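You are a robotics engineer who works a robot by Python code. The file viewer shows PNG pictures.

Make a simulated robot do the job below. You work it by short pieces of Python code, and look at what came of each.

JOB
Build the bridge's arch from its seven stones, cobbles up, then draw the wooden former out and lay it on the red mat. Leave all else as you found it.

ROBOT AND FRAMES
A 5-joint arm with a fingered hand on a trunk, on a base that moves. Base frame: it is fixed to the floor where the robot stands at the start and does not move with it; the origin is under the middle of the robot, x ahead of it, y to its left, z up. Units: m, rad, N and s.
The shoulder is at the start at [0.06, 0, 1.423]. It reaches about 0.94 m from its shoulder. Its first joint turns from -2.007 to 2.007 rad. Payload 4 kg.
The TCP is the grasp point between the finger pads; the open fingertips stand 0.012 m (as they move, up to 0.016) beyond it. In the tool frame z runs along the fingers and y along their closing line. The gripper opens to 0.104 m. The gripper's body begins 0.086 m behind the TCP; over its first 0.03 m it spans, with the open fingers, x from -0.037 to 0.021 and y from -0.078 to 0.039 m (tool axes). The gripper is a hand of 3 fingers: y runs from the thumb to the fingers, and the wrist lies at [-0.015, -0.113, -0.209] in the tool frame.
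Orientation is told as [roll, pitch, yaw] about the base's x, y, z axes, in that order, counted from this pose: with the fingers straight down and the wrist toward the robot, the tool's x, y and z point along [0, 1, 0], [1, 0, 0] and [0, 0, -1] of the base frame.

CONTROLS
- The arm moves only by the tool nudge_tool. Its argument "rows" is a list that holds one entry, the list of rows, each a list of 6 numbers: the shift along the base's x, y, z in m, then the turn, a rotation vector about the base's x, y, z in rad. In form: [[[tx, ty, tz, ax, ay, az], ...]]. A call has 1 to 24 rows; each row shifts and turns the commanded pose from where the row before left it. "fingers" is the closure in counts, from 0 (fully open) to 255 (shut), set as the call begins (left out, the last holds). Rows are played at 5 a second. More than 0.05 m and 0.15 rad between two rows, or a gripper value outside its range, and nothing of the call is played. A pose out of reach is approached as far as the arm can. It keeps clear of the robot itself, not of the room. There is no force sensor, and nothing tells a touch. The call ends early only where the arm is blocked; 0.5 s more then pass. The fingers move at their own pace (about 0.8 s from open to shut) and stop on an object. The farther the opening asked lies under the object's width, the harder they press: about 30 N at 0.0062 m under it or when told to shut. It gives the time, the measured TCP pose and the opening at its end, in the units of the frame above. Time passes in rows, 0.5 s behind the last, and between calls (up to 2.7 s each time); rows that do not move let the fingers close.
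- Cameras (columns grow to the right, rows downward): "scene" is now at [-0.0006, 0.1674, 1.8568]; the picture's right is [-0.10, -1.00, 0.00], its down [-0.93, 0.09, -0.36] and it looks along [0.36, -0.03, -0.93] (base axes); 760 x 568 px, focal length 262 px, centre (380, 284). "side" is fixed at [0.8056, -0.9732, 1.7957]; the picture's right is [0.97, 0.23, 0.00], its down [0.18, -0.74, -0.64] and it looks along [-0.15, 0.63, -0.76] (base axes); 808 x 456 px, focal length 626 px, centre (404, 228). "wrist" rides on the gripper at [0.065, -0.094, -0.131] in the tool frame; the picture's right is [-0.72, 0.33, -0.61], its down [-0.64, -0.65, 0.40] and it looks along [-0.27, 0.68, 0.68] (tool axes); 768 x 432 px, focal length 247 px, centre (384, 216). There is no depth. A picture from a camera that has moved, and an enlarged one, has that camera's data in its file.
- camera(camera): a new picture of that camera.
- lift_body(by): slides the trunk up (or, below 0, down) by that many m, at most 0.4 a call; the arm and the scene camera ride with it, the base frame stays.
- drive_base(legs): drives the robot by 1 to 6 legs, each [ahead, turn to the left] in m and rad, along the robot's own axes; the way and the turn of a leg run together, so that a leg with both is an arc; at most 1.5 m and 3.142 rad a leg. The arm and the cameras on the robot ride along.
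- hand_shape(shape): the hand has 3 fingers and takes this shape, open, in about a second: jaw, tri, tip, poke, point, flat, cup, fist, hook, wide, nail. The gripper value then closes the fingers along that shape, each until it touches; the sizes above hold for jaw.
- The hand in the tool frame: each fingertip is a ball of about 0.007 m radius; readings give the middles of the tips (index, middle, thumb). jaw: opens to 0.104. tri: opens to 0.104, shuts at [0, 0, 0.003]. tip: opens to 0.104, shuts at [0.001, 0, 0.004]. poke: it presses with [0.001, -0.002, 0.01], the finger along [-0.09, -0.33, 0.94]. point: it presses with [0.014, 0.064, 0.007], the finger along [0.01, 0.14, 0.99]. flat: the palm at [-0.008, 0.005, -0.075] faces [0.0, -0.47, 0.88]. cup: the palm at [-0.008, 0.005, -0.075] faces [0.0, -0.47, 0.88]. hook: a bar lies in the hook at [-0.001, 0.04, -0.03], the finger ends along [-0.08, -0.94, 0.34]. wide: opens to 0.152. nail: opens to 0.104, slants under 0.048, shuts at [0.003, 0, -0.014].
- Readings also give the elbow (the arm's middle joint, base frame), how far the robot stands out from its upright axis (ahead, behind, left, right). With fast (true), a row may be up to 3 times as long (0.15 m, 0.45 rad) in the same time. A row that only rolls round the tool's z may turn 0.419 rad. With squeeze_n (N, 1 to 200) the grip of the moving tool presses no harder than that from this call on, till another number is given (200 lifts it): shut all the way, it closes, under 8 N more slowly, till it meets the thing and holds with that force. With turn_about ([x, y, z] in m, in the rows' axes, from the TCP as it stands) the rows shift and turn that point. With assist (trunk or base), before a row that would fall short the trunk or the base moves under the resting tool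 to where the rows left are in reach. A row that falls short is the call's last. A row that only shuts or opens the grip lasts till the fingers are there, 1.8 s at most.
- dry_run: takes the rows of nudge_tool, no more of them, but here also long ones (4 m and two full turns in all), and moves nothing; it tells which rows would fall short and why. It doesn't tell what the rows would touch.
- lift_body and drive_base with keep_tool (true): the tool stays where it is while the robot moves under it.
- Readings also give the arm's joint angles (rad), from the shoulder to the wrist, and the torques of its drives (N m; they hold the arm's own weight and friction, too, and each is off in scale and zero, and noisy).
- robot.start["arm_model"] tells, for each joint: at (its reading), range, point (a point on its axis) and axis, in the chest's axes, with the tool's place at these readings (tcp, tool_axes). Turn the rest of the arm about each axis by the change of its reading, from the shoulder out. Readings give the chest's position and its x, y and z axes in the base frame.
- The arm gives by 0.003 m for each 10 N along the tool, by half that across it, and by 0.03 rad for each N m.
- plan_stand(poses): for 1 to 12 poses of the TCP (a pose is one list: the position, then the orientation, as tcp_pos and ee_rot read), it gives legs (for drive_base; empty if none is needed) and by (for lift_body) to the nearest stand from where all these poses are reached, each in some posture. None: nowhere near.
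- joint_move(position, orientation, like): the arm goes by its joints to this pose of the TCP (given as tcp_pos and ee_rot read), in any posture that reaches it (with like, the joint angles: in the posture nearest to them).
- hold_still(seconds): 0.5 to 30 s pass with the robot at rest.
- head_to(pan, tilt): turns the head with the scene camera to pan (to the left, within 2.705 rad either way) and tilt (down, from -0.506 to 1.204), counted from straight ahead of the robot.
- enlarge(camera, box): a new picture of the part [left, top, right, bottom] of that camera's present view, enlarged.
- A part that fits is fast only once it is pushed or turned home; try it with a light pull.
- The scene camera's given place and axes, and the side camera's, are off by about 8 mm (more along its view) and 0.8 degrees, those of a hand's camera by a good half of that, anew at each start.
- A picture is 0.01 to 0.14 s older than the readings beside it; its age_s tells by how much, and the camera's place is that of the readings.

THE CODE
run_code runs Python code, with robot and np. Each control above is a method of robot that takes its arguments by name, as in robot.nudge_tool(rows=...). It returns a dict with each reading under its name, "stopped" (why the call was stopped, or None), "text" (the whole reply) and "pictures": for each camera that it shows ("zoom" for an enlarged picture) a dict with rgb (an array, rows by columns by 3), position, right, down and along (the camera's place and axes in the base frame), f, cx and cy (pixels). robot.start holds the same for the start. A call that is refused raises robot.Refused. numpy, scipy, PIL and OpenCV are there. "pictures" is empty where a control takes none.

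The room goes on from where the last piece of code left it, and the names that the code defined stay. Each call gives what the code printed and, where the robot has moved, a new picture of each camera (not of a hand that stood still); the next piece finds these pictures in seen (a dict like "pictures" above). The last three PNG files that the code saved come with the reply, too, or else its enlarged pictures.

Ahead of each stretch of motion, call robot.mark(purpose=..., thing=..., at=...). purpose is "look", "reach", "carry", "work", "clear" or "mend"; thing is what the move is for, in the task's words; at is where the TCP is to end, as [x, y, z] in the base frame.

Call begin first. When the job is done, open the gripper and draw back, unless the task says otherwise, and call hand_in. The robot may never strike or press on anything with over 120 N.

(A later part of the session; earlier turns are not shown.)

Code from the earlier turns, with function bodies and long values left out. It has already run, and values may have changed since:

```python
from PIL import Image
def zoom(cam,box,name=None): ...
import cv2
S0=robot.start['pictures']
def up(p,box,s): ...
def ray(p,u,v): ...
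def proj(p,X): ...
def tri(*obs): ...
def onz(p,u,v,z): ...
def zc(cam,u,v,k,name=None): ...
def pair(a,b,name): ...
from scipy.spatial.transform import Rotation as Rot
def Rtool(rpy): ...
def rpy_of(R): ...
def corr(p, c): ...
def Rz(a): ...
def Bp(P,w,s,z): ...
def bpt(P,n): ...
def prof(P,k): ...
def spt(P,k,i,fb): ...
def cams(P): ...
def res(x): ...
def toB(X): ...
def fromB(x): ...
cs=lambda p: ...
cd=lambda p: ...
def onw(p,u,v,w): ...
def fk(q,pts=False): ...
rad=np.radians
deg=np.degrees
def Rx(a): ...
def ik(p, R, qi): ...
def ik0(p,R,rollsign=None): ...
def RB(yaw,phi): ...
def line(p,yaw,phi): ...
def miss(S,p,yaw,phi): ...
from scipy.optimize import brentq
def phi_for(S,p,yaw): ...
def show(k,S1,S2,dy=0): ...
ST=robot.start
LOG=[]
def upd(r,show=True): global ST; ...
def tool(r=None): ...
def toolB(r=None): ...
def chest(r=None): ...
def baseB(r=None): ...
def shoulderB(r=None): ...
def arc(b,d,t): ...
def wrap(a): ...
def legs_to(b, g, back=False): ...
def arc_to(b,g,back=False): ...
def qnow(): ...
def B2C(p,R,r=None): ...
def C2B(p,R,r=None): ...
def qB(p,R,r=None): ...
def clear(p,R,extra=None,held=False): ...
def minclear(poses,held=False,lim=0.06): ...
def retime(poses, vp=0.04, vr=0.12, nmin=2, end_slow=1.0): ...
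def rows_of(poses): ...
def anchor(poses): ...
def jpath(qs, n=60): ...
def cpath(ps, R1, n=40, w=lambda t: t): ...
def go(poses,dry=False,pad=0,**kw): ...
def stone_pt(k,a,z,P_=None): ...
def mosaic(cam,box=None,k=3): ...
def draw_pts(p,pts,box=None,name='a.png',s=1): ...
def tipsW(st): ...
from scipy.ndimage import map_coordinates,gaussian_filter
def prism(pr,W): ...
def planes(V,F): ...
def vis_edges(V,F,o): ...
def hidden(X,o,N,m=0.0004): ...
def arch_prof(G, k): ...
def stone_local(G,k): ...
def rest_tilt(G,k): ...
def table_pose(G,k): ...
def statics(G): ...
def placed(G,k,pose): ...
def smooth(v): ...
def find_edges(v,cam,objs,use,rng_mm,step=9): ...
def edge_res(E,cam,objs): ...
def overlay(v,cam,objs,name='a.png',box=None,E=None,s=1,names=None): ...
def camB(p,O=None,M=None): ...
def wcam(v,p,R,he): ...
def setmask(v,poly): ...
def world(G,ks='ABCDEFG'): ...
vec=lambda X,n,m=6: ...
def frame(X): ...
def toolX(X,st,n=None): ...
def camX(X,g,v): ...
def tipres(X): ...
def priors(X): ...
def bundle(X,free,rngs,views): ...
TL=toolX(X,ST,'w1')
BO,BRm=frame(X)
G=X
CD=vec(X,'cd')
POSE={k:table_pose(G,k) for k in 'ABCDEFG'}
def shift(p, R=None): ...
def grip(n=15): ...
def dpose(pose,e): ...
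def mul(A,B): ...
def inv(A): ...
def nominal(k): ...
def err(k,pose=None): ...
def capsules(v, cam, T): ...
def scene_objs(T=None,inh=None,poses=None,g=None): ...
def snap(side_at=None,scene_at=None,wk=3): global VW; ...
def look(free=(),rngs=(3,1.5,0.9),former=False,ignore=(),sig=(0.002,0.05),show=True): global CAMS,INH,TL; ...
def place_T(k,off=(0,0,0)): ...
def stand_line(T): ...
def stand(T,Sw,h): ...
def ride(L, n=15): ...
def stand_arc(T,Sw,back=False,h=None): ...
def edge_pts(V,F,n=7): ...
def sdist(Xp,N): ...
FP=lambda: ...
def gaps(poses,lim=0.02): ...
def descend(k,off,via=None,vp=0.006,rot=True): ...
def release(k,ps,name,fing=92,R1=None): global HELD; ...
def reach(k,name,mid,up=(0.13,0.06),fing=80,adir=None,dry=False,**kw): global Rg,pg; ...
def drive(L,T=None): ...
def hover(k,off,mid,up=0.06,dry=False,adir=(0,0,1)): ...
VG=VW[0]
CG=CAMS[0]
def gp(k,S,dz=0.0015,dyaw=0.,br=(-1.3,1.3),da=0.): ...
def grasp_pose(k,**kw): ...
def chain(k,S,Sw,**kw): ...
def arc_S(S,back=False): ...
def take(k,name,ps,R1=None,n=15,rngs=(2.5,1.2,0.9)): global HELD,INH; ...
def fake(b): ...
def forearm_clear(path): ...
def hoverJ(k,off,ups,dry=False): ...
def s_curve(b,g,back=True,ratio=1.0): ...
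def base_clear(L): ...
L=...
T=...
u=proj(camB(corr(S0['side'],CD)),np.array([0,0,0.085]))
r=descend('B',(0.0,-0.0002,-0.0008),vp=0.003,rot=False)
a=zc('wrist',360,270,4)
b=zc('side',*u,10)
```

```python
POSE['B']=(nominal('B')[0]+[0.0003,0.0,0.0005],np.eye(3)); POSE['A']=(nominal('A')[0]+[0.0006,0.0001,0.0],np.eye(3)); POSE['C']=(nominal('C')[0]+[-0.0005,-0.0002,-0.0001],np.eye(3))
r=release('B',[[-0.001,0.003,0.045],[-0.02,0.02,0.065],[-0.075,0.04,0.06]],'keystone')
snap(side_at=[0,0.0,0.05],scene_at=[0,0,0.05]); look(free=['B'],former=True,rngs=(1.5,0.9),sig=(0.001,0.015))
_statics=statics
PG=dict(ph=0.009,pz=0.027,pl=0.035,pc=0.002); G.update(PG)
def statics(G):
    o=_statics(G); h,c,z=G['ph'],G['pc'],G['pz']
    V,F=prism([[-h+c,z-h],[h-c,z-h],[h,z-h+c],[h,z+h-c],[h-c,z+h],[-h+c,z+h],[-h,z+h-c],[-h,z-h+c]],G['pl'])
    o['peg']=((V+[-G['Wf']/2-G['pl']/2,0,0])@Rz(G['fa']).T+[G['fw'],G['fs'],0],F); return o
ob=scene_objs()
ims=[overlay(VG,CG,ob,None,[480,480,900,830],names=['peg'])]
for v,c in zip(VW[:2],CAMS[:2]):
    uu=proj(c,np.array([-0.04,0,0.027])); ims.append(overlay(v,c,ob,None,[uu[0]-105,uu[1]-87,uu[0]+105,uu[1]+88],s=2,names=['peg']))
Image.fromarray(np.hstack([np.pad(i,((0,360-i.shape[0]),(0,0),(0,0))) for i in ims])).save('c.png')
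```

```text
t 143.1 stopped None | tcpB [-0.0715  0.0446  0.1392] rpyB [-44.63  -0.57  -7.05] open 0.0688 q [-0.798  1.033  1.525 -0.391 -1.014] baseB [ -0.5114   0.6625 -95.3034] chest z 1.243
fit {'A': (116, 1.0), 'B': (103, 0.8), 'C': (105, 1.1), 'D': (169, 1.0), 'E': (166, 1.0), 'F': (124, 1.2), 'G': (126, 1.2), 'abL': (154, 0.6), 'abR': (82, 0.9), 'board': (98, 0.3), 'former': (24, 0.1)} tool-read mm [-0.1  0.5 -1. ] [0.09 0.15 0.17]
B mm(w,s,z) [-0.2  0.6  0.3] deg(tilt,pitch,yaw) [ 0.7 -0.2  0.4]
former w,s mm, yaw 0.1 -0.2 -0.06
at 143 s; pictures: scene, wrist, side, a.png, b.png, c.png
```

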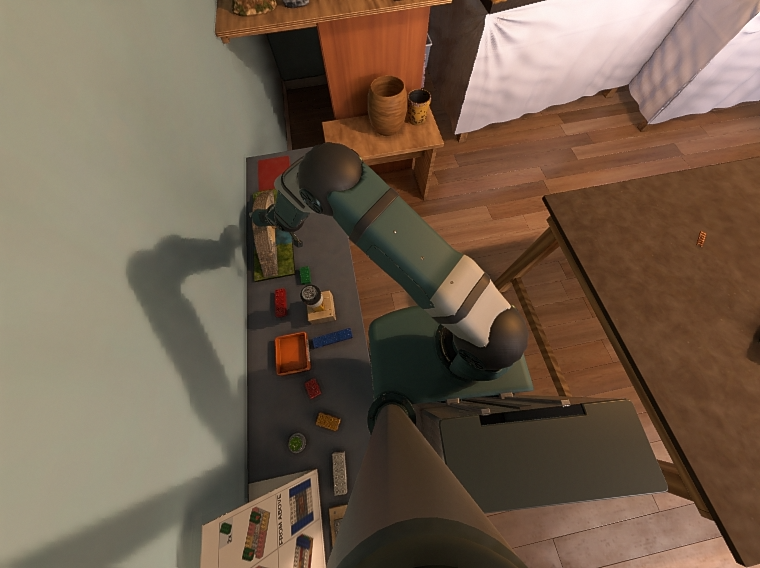

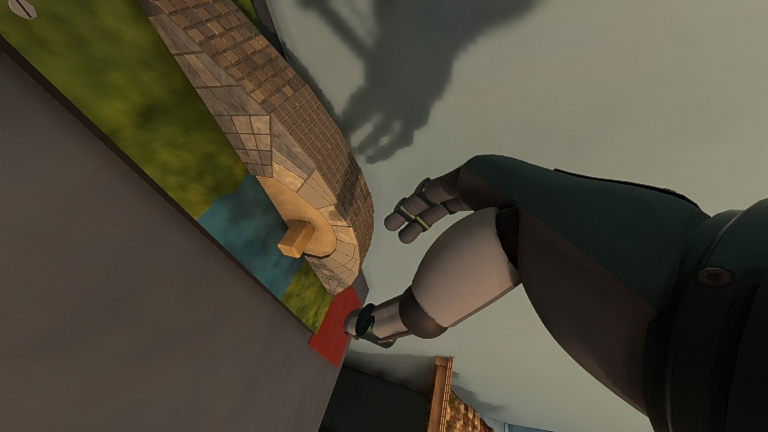

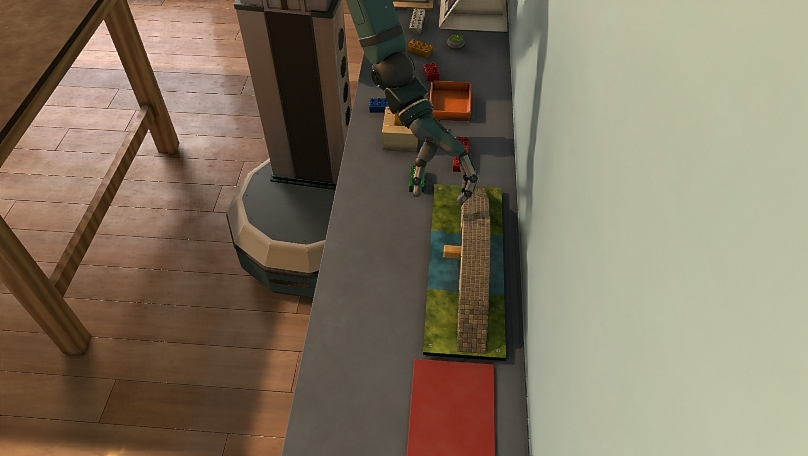

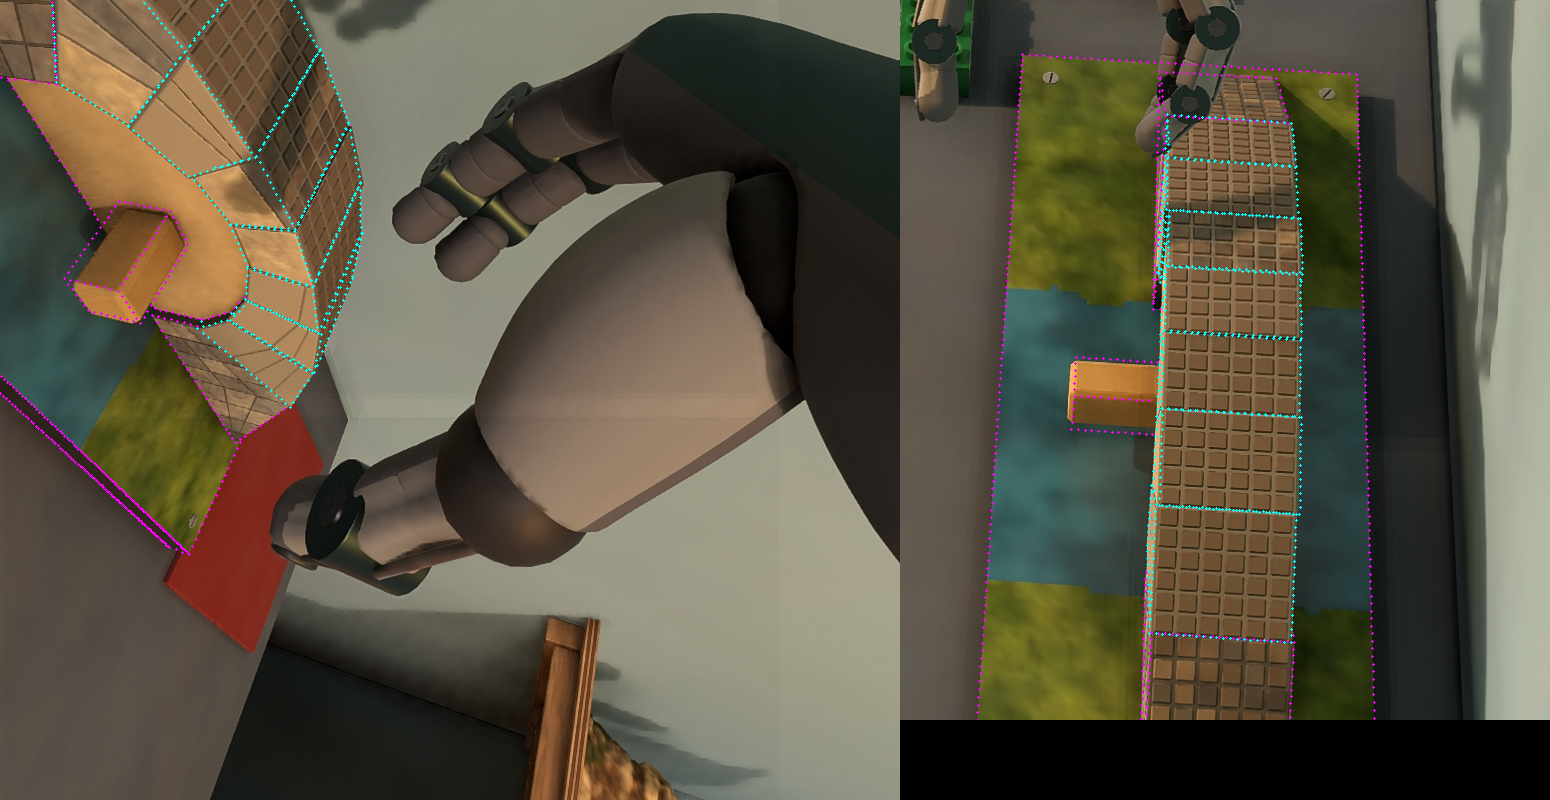

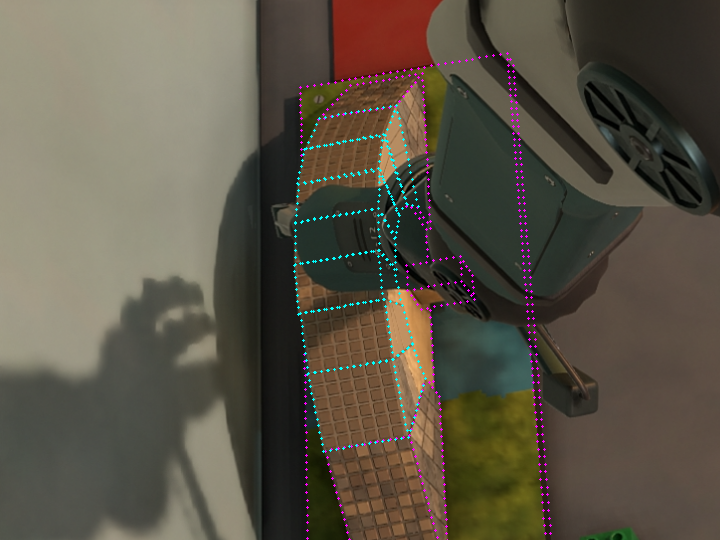

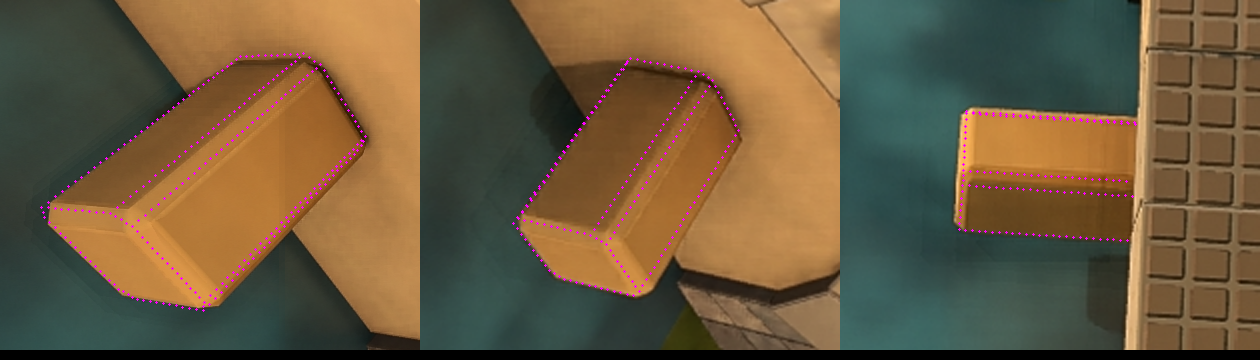

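```python
G['pz']=0.028; G['pl']=0.036
cP=np.array([-0.0435,G['fs'],0.028]); TP=np.array([-0.0012,-0.001,0.004]); yP=rad(-90)
fP=brentq(lambda f:miss(shoulderB(),cP-RB(yP,f)@TP,yP,f),0,1.3); RP=RB(yP,fP); pP=cP-RP@TP; zt_=RP[:,2]
qe,ep,er=qB(pP,RP); print(deg(fP),pP,qe,ep,er)
def qnear(p,R): return ik(*B2C(p,R),qe)[0]
q1=qnear(pP-zt_*0.12+[-0.02,0,0.01],RP); q2=qnear(pP-zt_*0.05,RP)
path=jpath([q1,q1,q2,qe],80); print(forearm_clear(path),gaps(path))
W_=retime(path,0.035,0.135,end_slow=2.0); print(np.array([p for p,R in W_])); d=robot.dry_run(rows=[rows_of(W_)])['text']; print(len(W_),d)
for dd in (0.02,0.04,0.06): 
    q,ep,er=ik(*B2C(pP-[dd,0,0],RP),qe); print(dd,q,deg(Rot.from_matrix(C2B(*fk(q))[1]@RP.T).as_rotvec()))
```

```text
32.297086611376464 [-0.0446 -0.0012  0.032 ] [-0.7093  1.4206  1.0082 -0.117   0.8099] 3.4225616089381135e-08 3.2364403282274414e-05
{'table': 0.028, 'bridge': 0.004, 'board': 0.016, 'arch': 0.004} {'f_abL': 19.4, 'f_abR': 16.8, 'f_board': 15.0, 'f_former': 8.5, 'f_A': 13.6, 'f_C': 8.8, 'f_D': 11.2, 'f_E': 10.4, 'f_F': 6.4, 'f_G': 6.0}
[[-0.0715  0.0446  0.1392]
 [-0.0733  0.044   0.1382]
 [-0.0776  0.0426  0.136 ]
 [-0.0823  0.0409  0.1339]
 [-0.0867  0.0392  0.1322]
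 [-0.0906  0.0373  0.131 ]
 [-0.0943  0.0353  0.1302]
 [-0.0976  0.0329  0.1298]
 [-0.1007  0.0303  0.1296]
 [-0.1035  0.0272  0.1297]
 [-0.106   0.0237  0.1298]
 [-0.1081  0.0197  0.1298]
 [-0.1095  0.0152  0.1292]
 [-0.1097  0.0099  0.1273]
 [-0.107   0.0038  0.122 ]
 [-0.0941 -0.003   0.104 ]
 [-0.0757 -0.0047  0.0791]
 [-0.0618 -0.0038  0.0593]
 [-0.0523 -0.0025  0.0447]
 [-0.0467 -0.0016  0.0355]
 [-0.0446 -0.0012  0.032 ]]
21 every row is in reach
fingertips at the last pose, as now bent (base frame): [[0.736, -0.276, 0.844], [0.722, -0.278, 0.835], [0.718, -0.196, 0.841]]
0.02 [-0.688   1.3861  1.0871 -0.1614  0.7953] [-0.3474  0.5128 -0.6587]
0.04 [-0.666   1.3559  1.1576 -0.2013  0.7802] [-0.6823  1.0564 -1.3344]
0.06 [-0.6433  1.3291  1.2212 -0.2374  0.7646] [-1.0031  1.633  -2.0279]
at 143 s; pictures: scene, wrist, side
```

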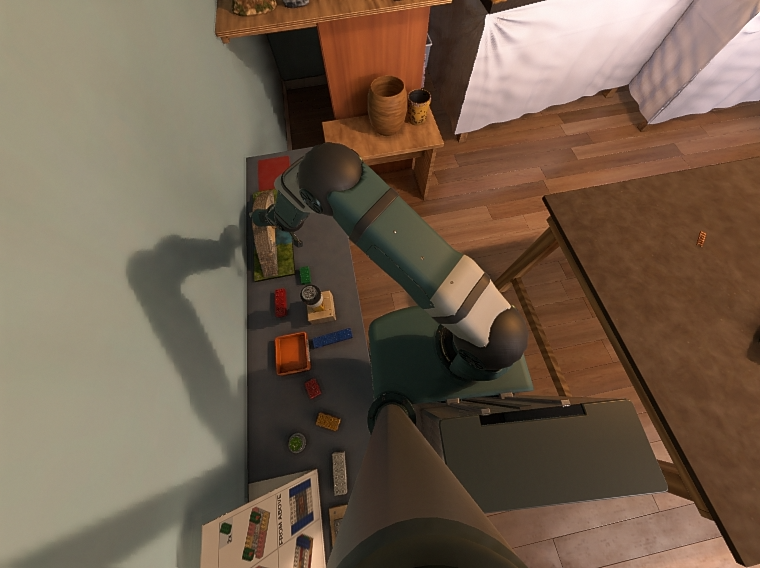

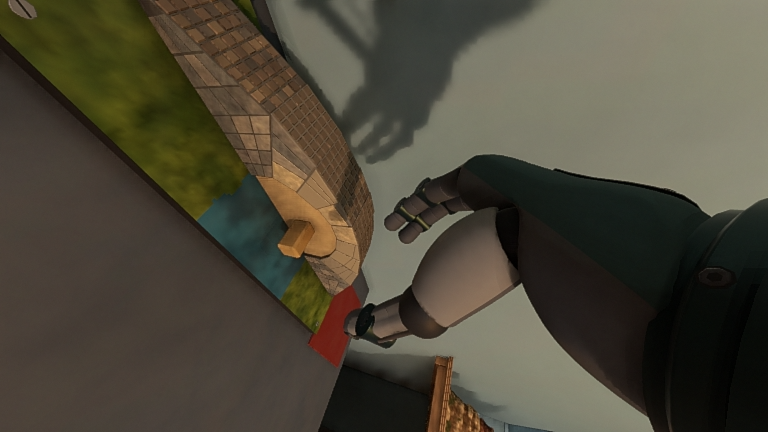

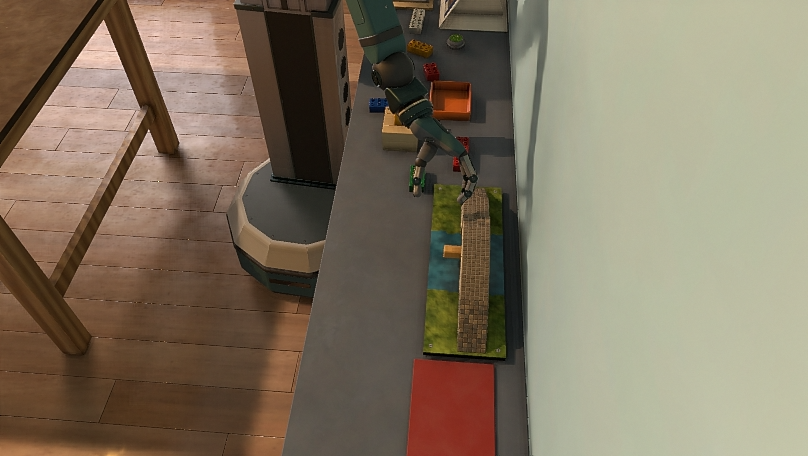

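```python
cP=np.array([-0.0445,G['fs'],0.028]); fP=brentq(lambda f:miss(shoulderB(),cP-RB(yP,f)@TP,yP,f),0,1.3); RP=RB(yP,fP); pP=cP-RP@TP; zt_=RP[:,2]
qe=qB(pP,RP)[0]; q1=qnear(pP-zt_*0.10+[-0.02,0,0.01],RP); q2=qnear(pP-zt_*0.045,RP)
path=jpath([q1,q1,q2,qe],80); print(forearm_clear(path),gaps(path)); W_=retime(path,0.03,0.14,end_slow=2.2)
robot.mark(purpose='reach',thing='wooden former',at=fromB(pP).round(3).tolist())
r=go(W_,fingers=150); print(r['fingertips'])
HAND20=[(404,228),(404,196),(422,180),(458,165),(475,152),(520,156),(560,168),(620,176),(700,203),(768,196),(768,432),(646,432),(638,407),(588,374),(543,327),(519,288),(449,328),(428,339),(408,334),(392,338),(360,326),(347,310),(352,280),(372,262),(385,245),(388,226)]
snap(side_at=[-0.02,0,0.05]); setmask(VW[0],HAND20); look(rngs=(2,1.0))
tp=TL[0]+np.array(ST['fingertips'])@TL[1].T; print('tips mm',(tp*1000).round(1),deg(rpy_of(TL[1])))
```

```text
{'table': 0.028, 'bridge': 0.005, 'board': 0.016, 'arch': 0.005} {'f_abL': 19.4, 'f_abR': 16.9, 'f_board': 15.0, 'f_former': 9.5, 'f_A': 13.8, 'f_C': 9.0, 'f_D': 11.3, 'f_E': 11.2, 'f_F': 6.9, 'f_G': 6.9}
t 147.3 stopped None | tcpB [-0.0462 -0.0013  0.0317] rpyB [ 31.97  -0.23 -89.78] open 0.0429 q [-0.709  1.422  1.005 -0.119  0.801] baseB [ -0.5114   0.6625 -95.3034] chest z 1.243
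[[0.0064, 0.0279, 0.0047], [-0.0112, 0.0292, 0.0046], [-0.0004, -0.0286, 0.0033]]
fit {'A': (121, 1.5), 'B': (130, 0.7), 'C': (129, 0.6), 'D': (112, 0.8), 'E': (147, 1.0), 'F': (110, 1.3), 'G': (126, 0.7), 'abL': (72, 1.3), 'abR': (50, 0.7), 'board': (39, 0.5), 'former': (17, 1.4)} tool-read mm [-0.1 -0.9 -1.5] [-0.15  0.23 -0.12]
tips mm [[-38.4 -30.1  29.8]
 [-53.4 -31.5  20.6]
 [-45.   26.4  27. ]] [ 31.7444  -0.3744 -89.9035]
at 147 s; pictures: scene, wrist, side, a.png
```

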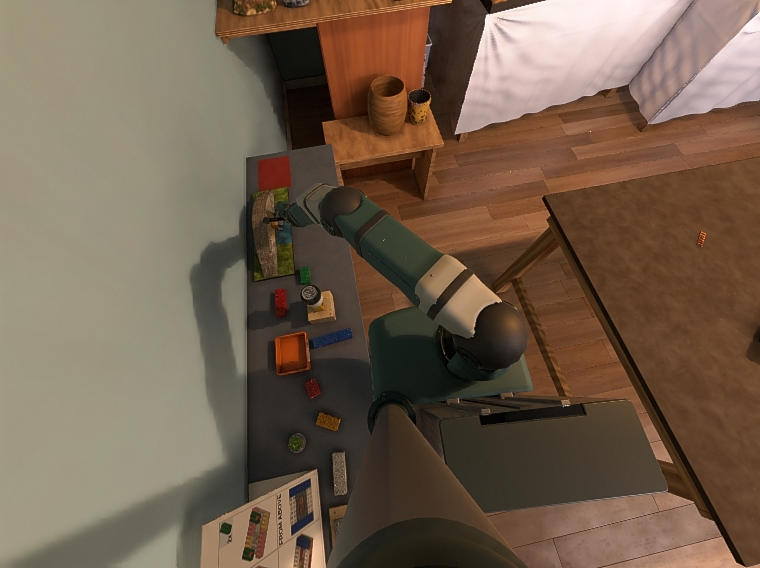

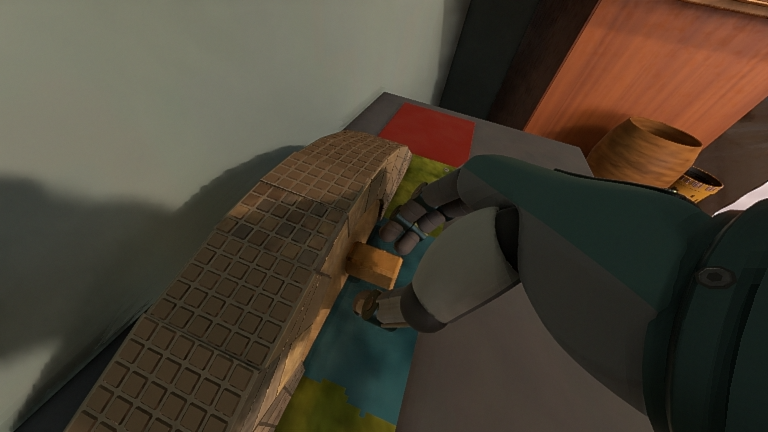

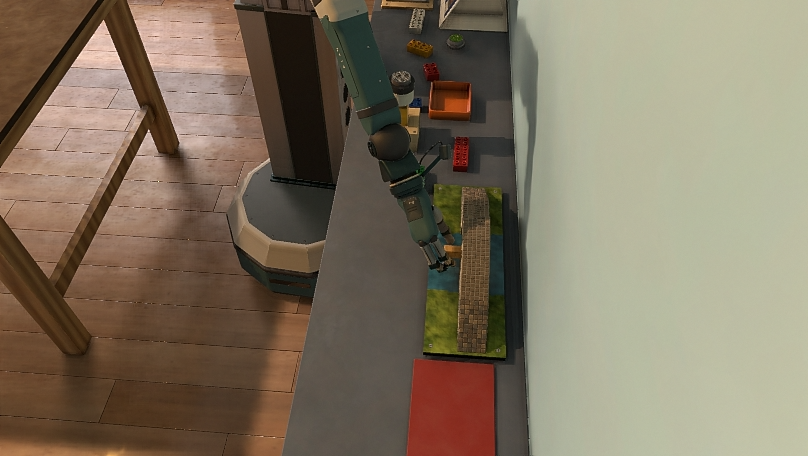

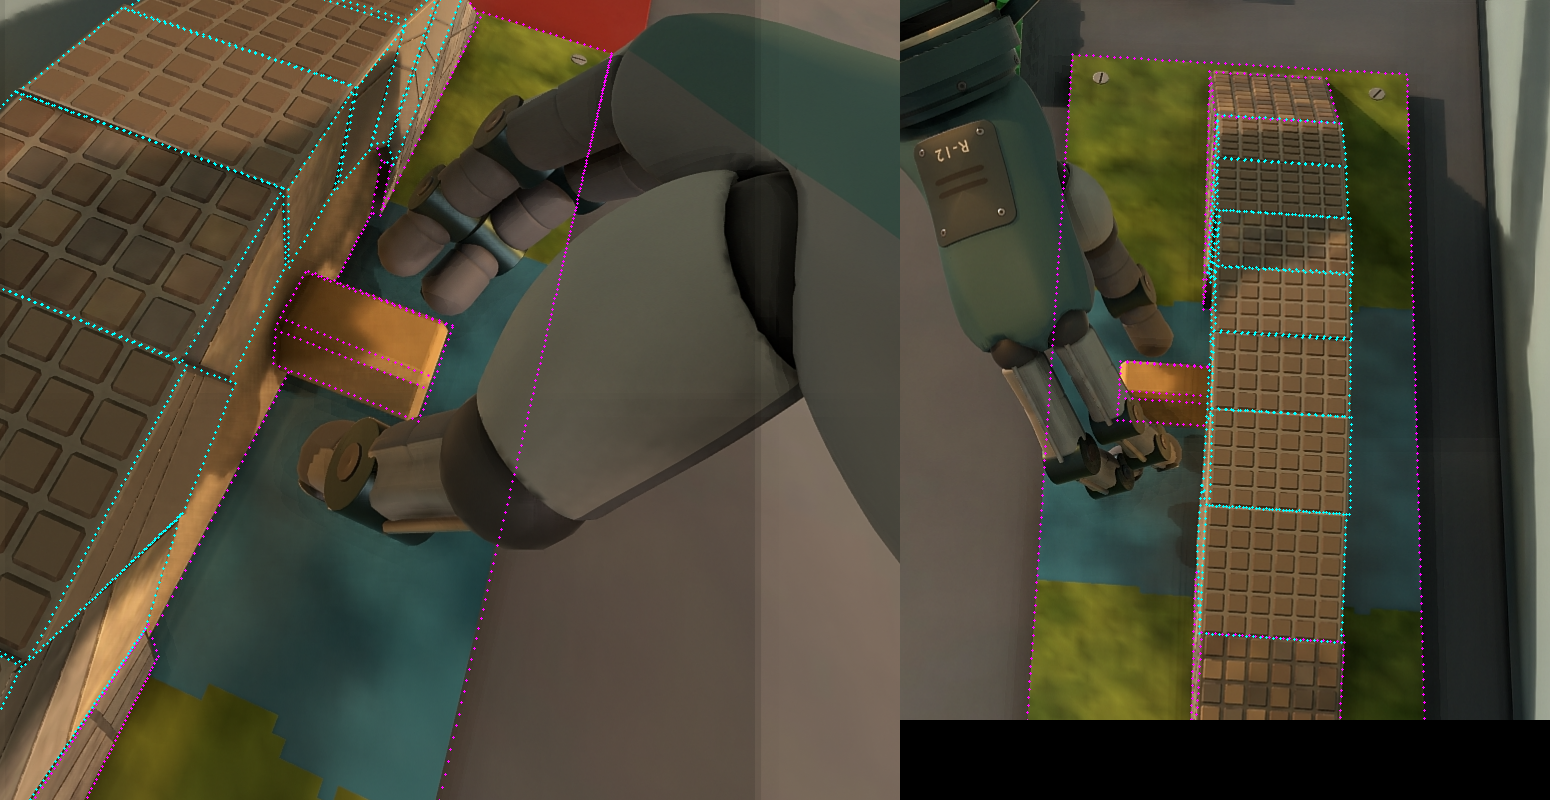

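```python
SIDE0=mosaic('side',[410,170,520,370],5)
r=upd(robot.nudge_tool(rows=[[[*map(float,BRm@[0.001,0.0003,0.0022]),0,0,0]]]))
r=upd(robot.nudge_tool(rows=[[[0.]*6,[0.]*6]],fingers=255,squeeze_n=12)); print(r['fingertips'],r['joint torques'],LOG[-2]['joint torques'])
snap(side_at=[-0.02,0,0.05]); setmask(VW[0],HAND20); look(rngs=(2,1.0))
tp=TL[0]+np.array(ST['fingertips'])@TL[1].T; print('tips mm',(tp*1000).round(1),deg(rpy_of(TL[1])))
def sidediff(name='b.png'):
    S1=mosaic('side',[410,170,520,370],5); out={}
    c=camB(corr(S1,CD)); g0=cv2.cvtColor(SIDE0['rgb'],cv2.COLOR_RGB2GRAY).astype(np.float32); g1=cv2.cvtColor(S1['rgb'],cv2.COLOR_RGB2GRAY).astype(np.float32)
    hp=lambda g:(g-gaussian_filter(g,4))/(gaussian_filter(g,8)+10)
    g0,g1=hp(g0),hp(g1)
    for k in 'DEABCFG':
        pr=arch_prof(G,k); u=proj(c,np.r_[0,(pr[1]+pr[2])/2]).astype(int); hw,hh=50,16
        t=g0[u[1]-hh:u[1]+hh,u[0]-hw:u[0]+hw]; s=g1[u[1]-hh-8:u[1]+hh+8,u[0]-hw-10:u[0]+hw+10]
        m=cv2.matchTemplate(s,t,cv2.TM_CCOEFF_NORMED); j,i=np.unravel_index(m.argmax(),m.shape)
        sub=lambda a,b,c_:0.5*(a-c_)/(a-2*b+c_)
        dx=i-10+(sub(m[j,i-1],m[j,i],m[j,i+1]) if 0<i<20 else 0); dy=j-8+(sub(m[j-1,i],m[j,i],m[j+1,i]) if 0<j<16 else 0)
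        out[k]=(round(float(dx)/2.7,2),round(float(dy)/2.7,2),round(float(m.max()),2))
    print('shift in side picture, mm (right, down, match):',out); pair(SIDE0,S1,name)
sidediff()
```

```text
t 148.1 stopped None | tcpB [-0.0451 -0.0023  0.0342] rpyB [ 32.14  -0.29 -89.67] open 0.0429 q [-0.71   1.417  1.011 -0.119  0.801] baseB [ -0.5114   0.6624 -95.3034] chest z 1.243
t 150.0 stopped None | tcpB [-0.0449 -0.0024  0.034 ] rpyB [ 32.14  -0.29 -89.67] open 0.0137 q [-0.71   1.417  1.009 -0.117  0.801] baseB [ -0.5114   0.6625 -95.3091] chest z 1.243
[[0.006, 0.0132, 0.0036], [-0.0108, 0.0133, 0.0048], [0.0001, -0.0157, 0.003]] [-0.29, -23.33, -0.39, -7.1, 0.12, -0.91, -0.06] [-0.48, -24.04, -0.27, -6.6, 0.09, -0.88, -0.03]
fit {'A': (122, 1.4), 'B': (129, 0.8), 'C': (129, 0.5), 'D': (109, 0.8), 'E': (145, 1.0), 'F': (113, 1.5), 'G': (128, 0.8), 'abL': (72, 1.8), 'abR': (50, 0.7), 'board': (39, 0.5), 'former': (16, 1.2)} tool-read mm [-0.2  0.5 -1.2] [-0.12  0.31 -0.17]
tips mm [[-38.1 -15.1  33. ]
 [-51.7 -15.3  23.1]
 [-43.5  13.8  30.2]] [ 31.8288  -0.4036 -89.8376]
shift in side picture, mm (right, down, match): {'D': (0.0, -0.0, 0.98), 'E': (0.03, -0.05, 0.95), 'A': (0.02, -0.03, 0.98), 'B': (-0.01, -0.0, 0.98), 'C': (-0.01, 0.01, 0.99), 'F': (-0.01, -0.0, 0.99), 'G': (0.0, -0.0, 1.0)}
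at 150 s; pictures: scene, wrist, side, a.png, b.png
```

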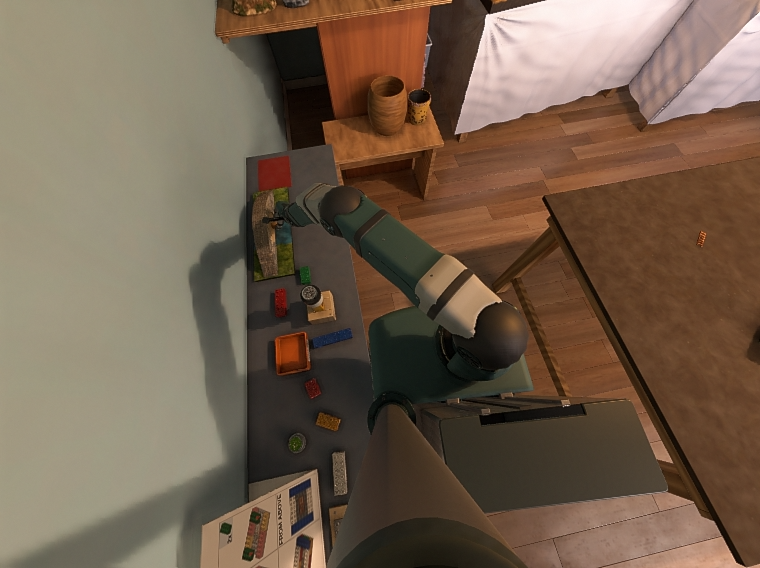

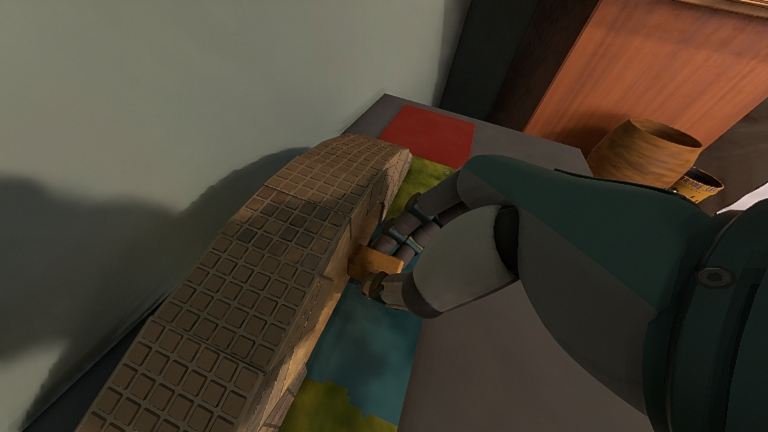

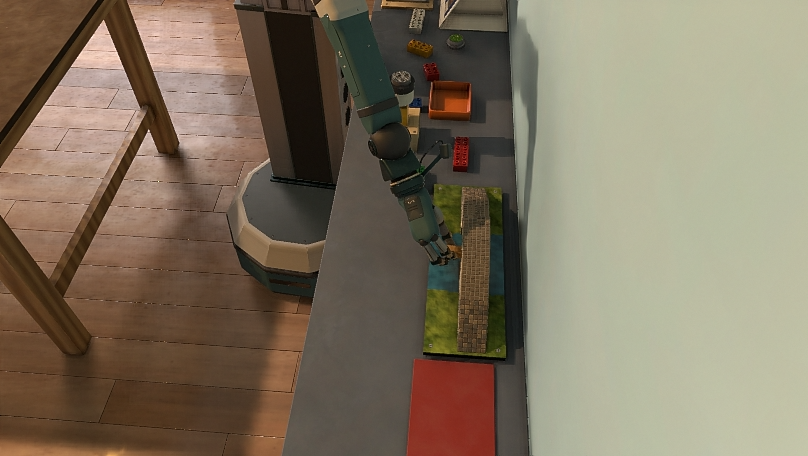

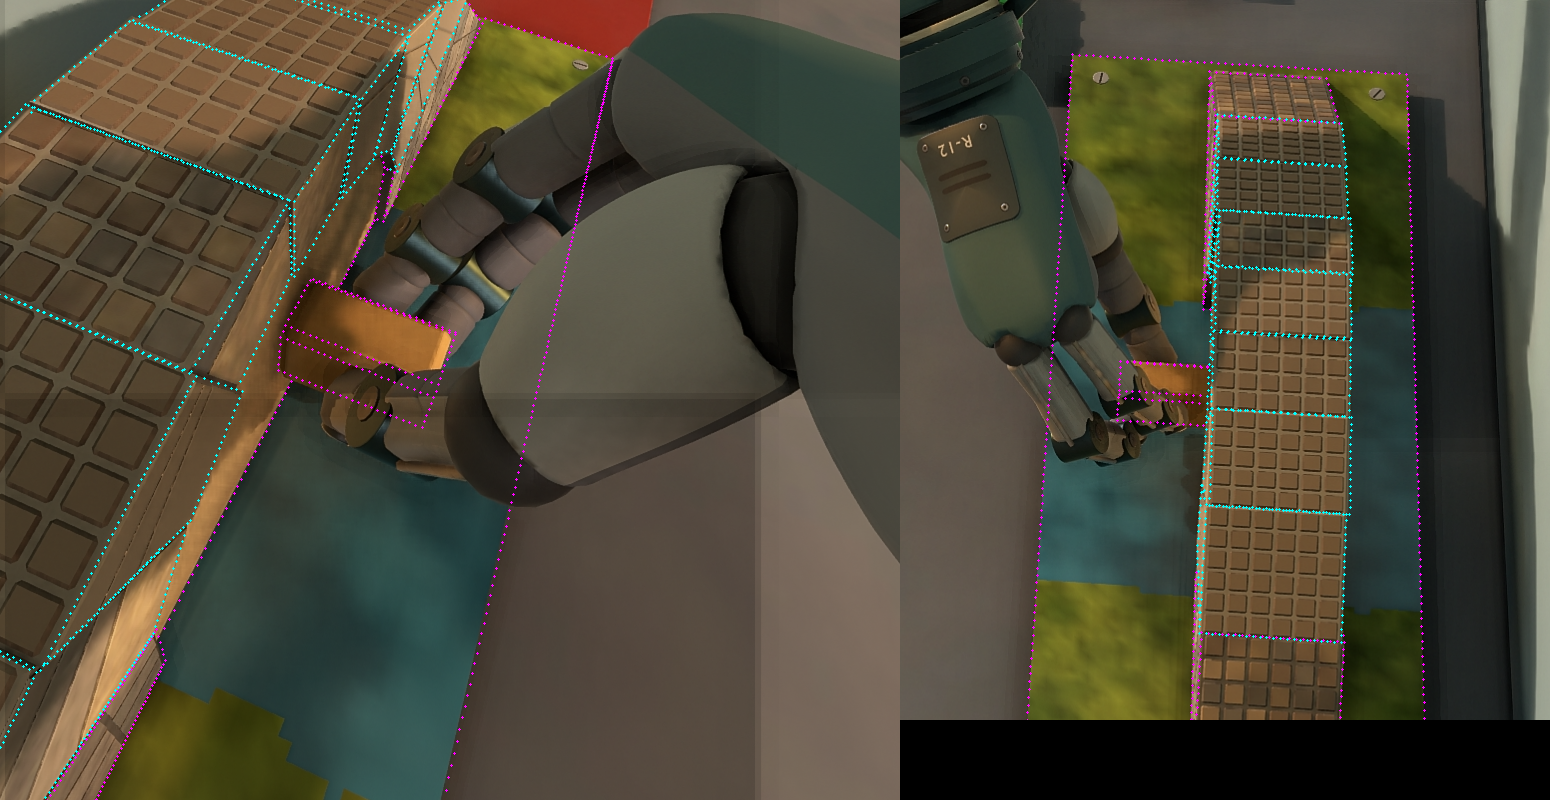

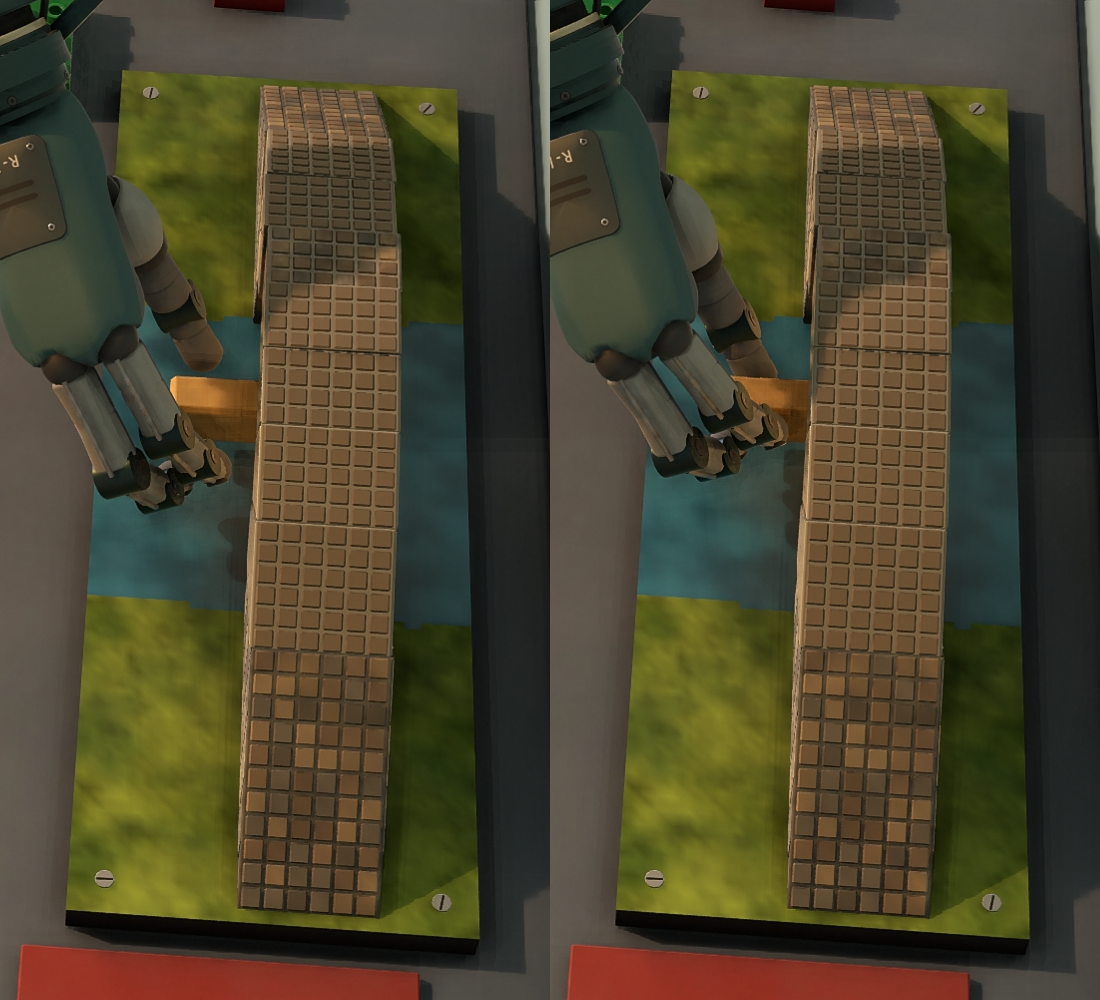

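```python
PULL0=toolB(); Q0=qnow()
c0=PULL0[0]+PULL0[1]@TP
def pull_pose(d):
    dz=-0.0005*min(1,d/0.006)
    def pose(a):
        R=Rot.from_rotvec([0,a,0]).as_matrix()@PULL0[1]; return c0+[-d,0,dz]-R@TP,R
    def ms(T):
        w,a=stand_line(T); return np.arctan2(w[1]-S9[1],w[0]-S9[0])-a
    m0=ms(PULL0); return pose(brentq(lambda a:ms(pose(a))-m0,-0.3,0.3))
S9=shoulderB()
print([round(deg(Rot.from_matrix(pull_pose(d)[1]@PULL0[1].T).as_rotvec()[1]),2) for d in (0.007,0.03,0.05,0.062)])
def pull(ds):
    return upd(robot.nudge_tool(rows=[rows_of([pull_pose(d) for d in ds])]))
robot.mark(purpose='work',thing='wooden former',at=fromB(pull_pose(0.062)[0]).round(3).tolist())
r=pull([0,0.001,0.003,0.0055,0.007]); print(r['joint torques'],r['fingertips'])
sidediff()
a=zc('wrist',340,280,3,'a.png')
```

```text
[np.float64(0.56), np.float64(2.36), np.float64(3.9), np.float64(4.81)]
t 151.1 stopped None | tcpB [-0.0517 -0.001   0.0336] rpyB [ 31.51  -0.34 -89.73] open 0.013 q [-0.702  1.405  1.037 -0.126  0.792] baseB [ -0.5114   0.6625 -95.3034] chest z 1.243
[0.01, -23.33, -0.32, -6.33, 0.13, -0.83, -0.11] [[0.0061, 0.0114, 0.0042], [-0.0108, 0.0133, 0.0048], [-0.0002, -0.0148, 0.0026]]
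shift in side picture, mm (right, down, match): {'D': (-0.0, -0.01, 0.98), 'E': (-0.44, -0.26, 0.86), 'A': (-0.72, -0.19, 0.84), 'B': (-0.72, 0.03, 0.97), 'C': (-0.57, -0.03, 0.87), 'F': (-0.34, -0.03, 0.97), 'G': (0.0, -0.0, 1.0)}
at 151 s; pictures: scene, wrist, side, b.png, a.png
```

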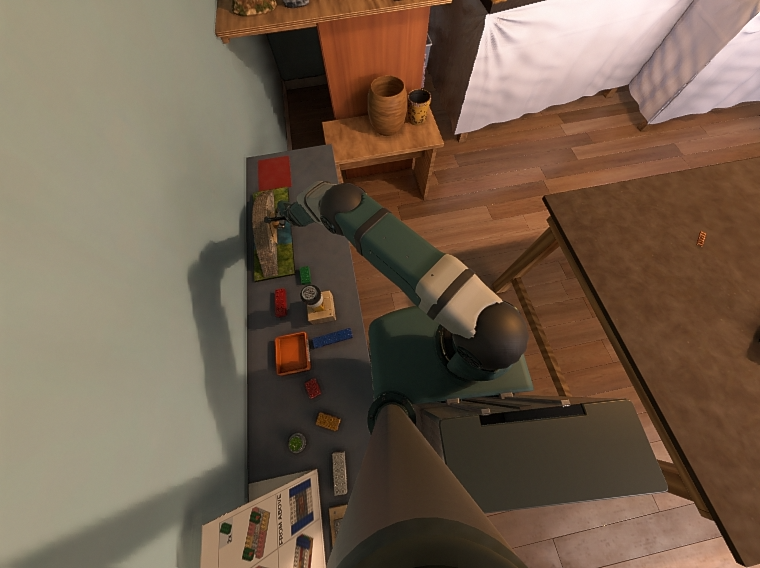

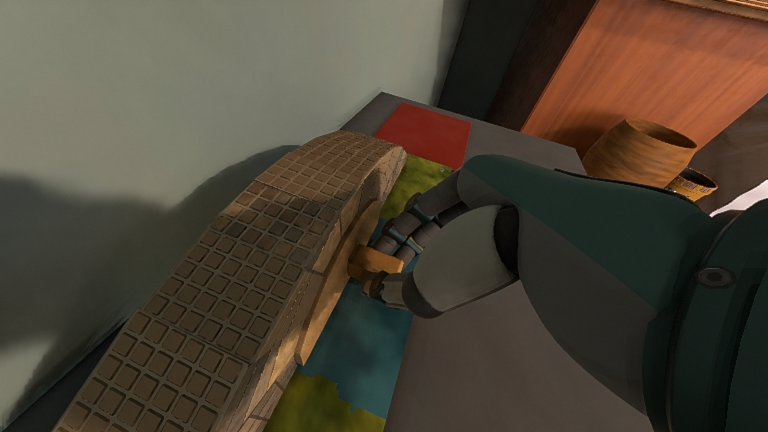

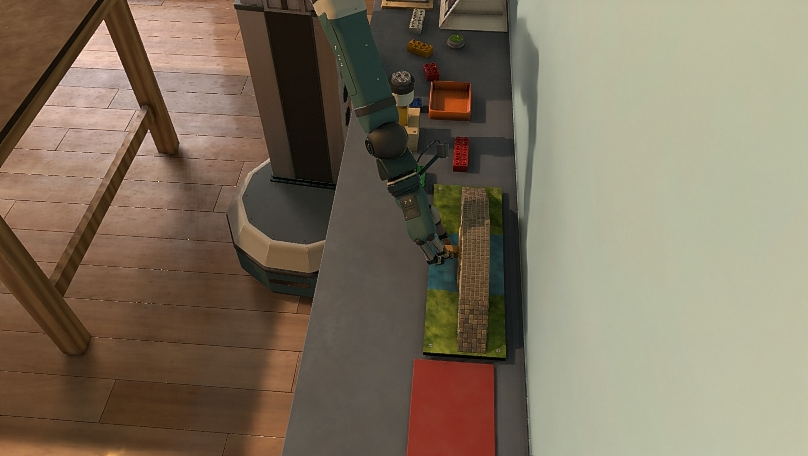

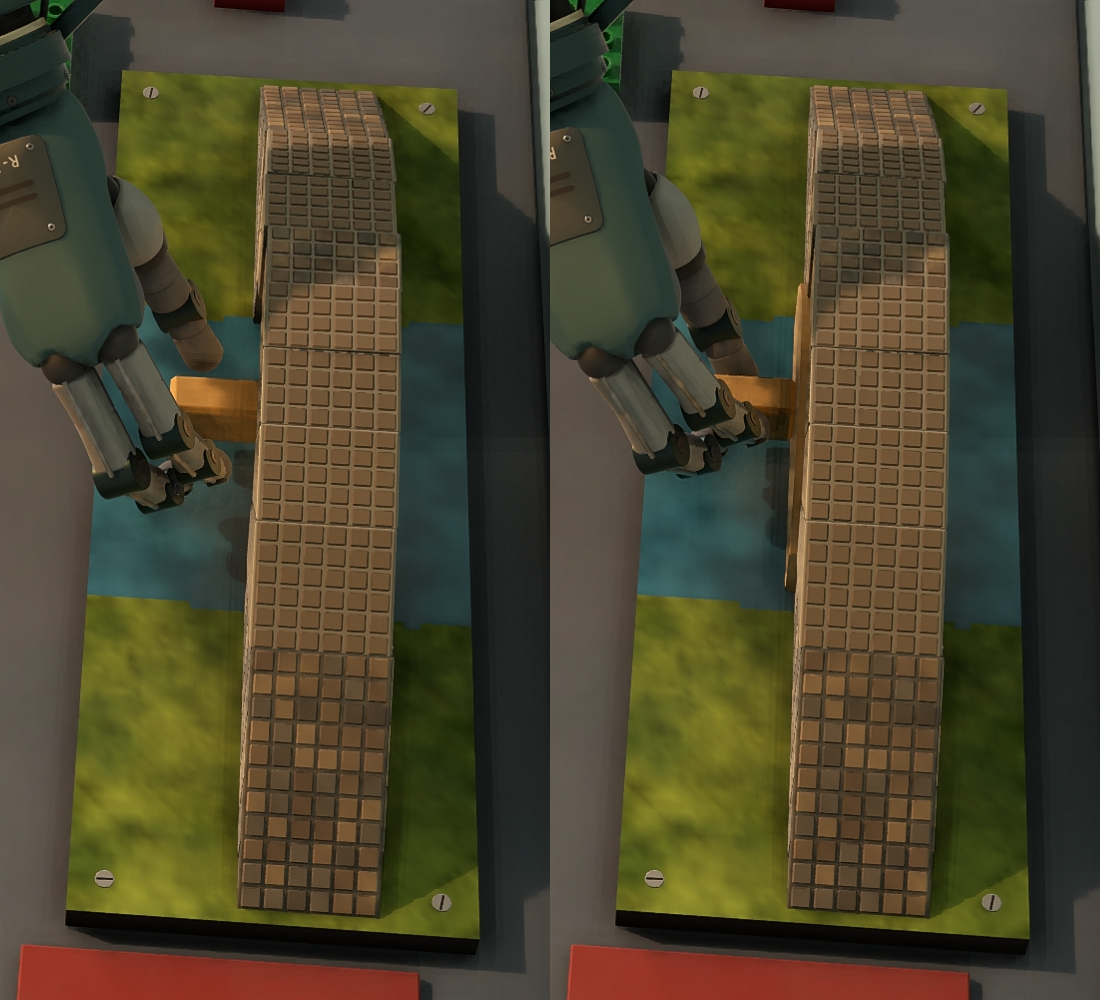

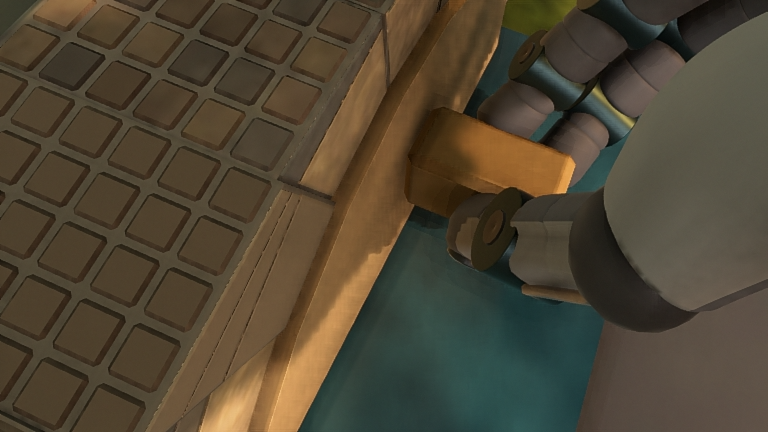

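```python
def pull(ds,dy=0.,dz=0.):
    Ps=[pull_pose(d) for d in ds]; n=len(Ps)-1
    Ps=[(p+np.array([0,dy,dz])*min(1,2*i/n),R) for i,(p,R) in enumerate(Ps)]
    return upd(robot.nudge_tool(rows=[rows_of(Ps)]))
r=pull([0.007,0.0085,0.0115,0.014,0.015],dy=-0.0003); print(r['joint torques'],r['fingertips'])
sidediff()
snap(side_at=[-0.02,0,0.05]); setmask(VW[0],HAND20); G['fw']=-0.015; look(rngs=(2,1.0),former=True)
```

```text
t 152.2 stopped None | tcpB [-0.0607 -0.0011  0.0327] rpyB [ 31.    -0.4  -89.84] open 0.0131 q [-0.693  1.391  1.065 -0.134  0.782] baseB [ -0.5114   0.6625 -95.3034] chest z 1.243
[0.07, -23.03, -0.29, -6.05, 0.12, -0.77, -0.09] [[0.0061, 0.0114, 0.0042], [-0.0108, 0.0133, 0.0048], [-0.0002, -0.0148, 0.0026]]
shift in side picture, mm (right, down, match): {'D': (0.0, -0.01, 0.99), 'E': (-0.7, -0.3, 0.91), 'A': (-1.05, -0.28, 0.91), 'B': (-1.03, 0.08, 0.92), 'C': (-0.74, -0.04, 0.97), 'F': (-0.4, -0.02, 0.97), 'G': (0.0, -0.0, 1.0)}
fit {'A': (109, 1.3), 'B': (131, 1.2), 'C': (129, 0.6), 'D': (116, 1.5), 'E': (148, 1.0), 'F': (117, 1.7), 'G': (127, 1.2), 'abL': (72, 2.0), 'abR': (44, 0.7), 'board': (41, 0.5), 'former': (111, 0.8)} tool-read mm [ 0.4 -0.4  0.4] [ 0.06  0.44 -0.22]
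former w,s mm, yaw -15.0 0.1 -0.63
at 152 s; pictures: scene, wrist, side, b.png, a.png
```

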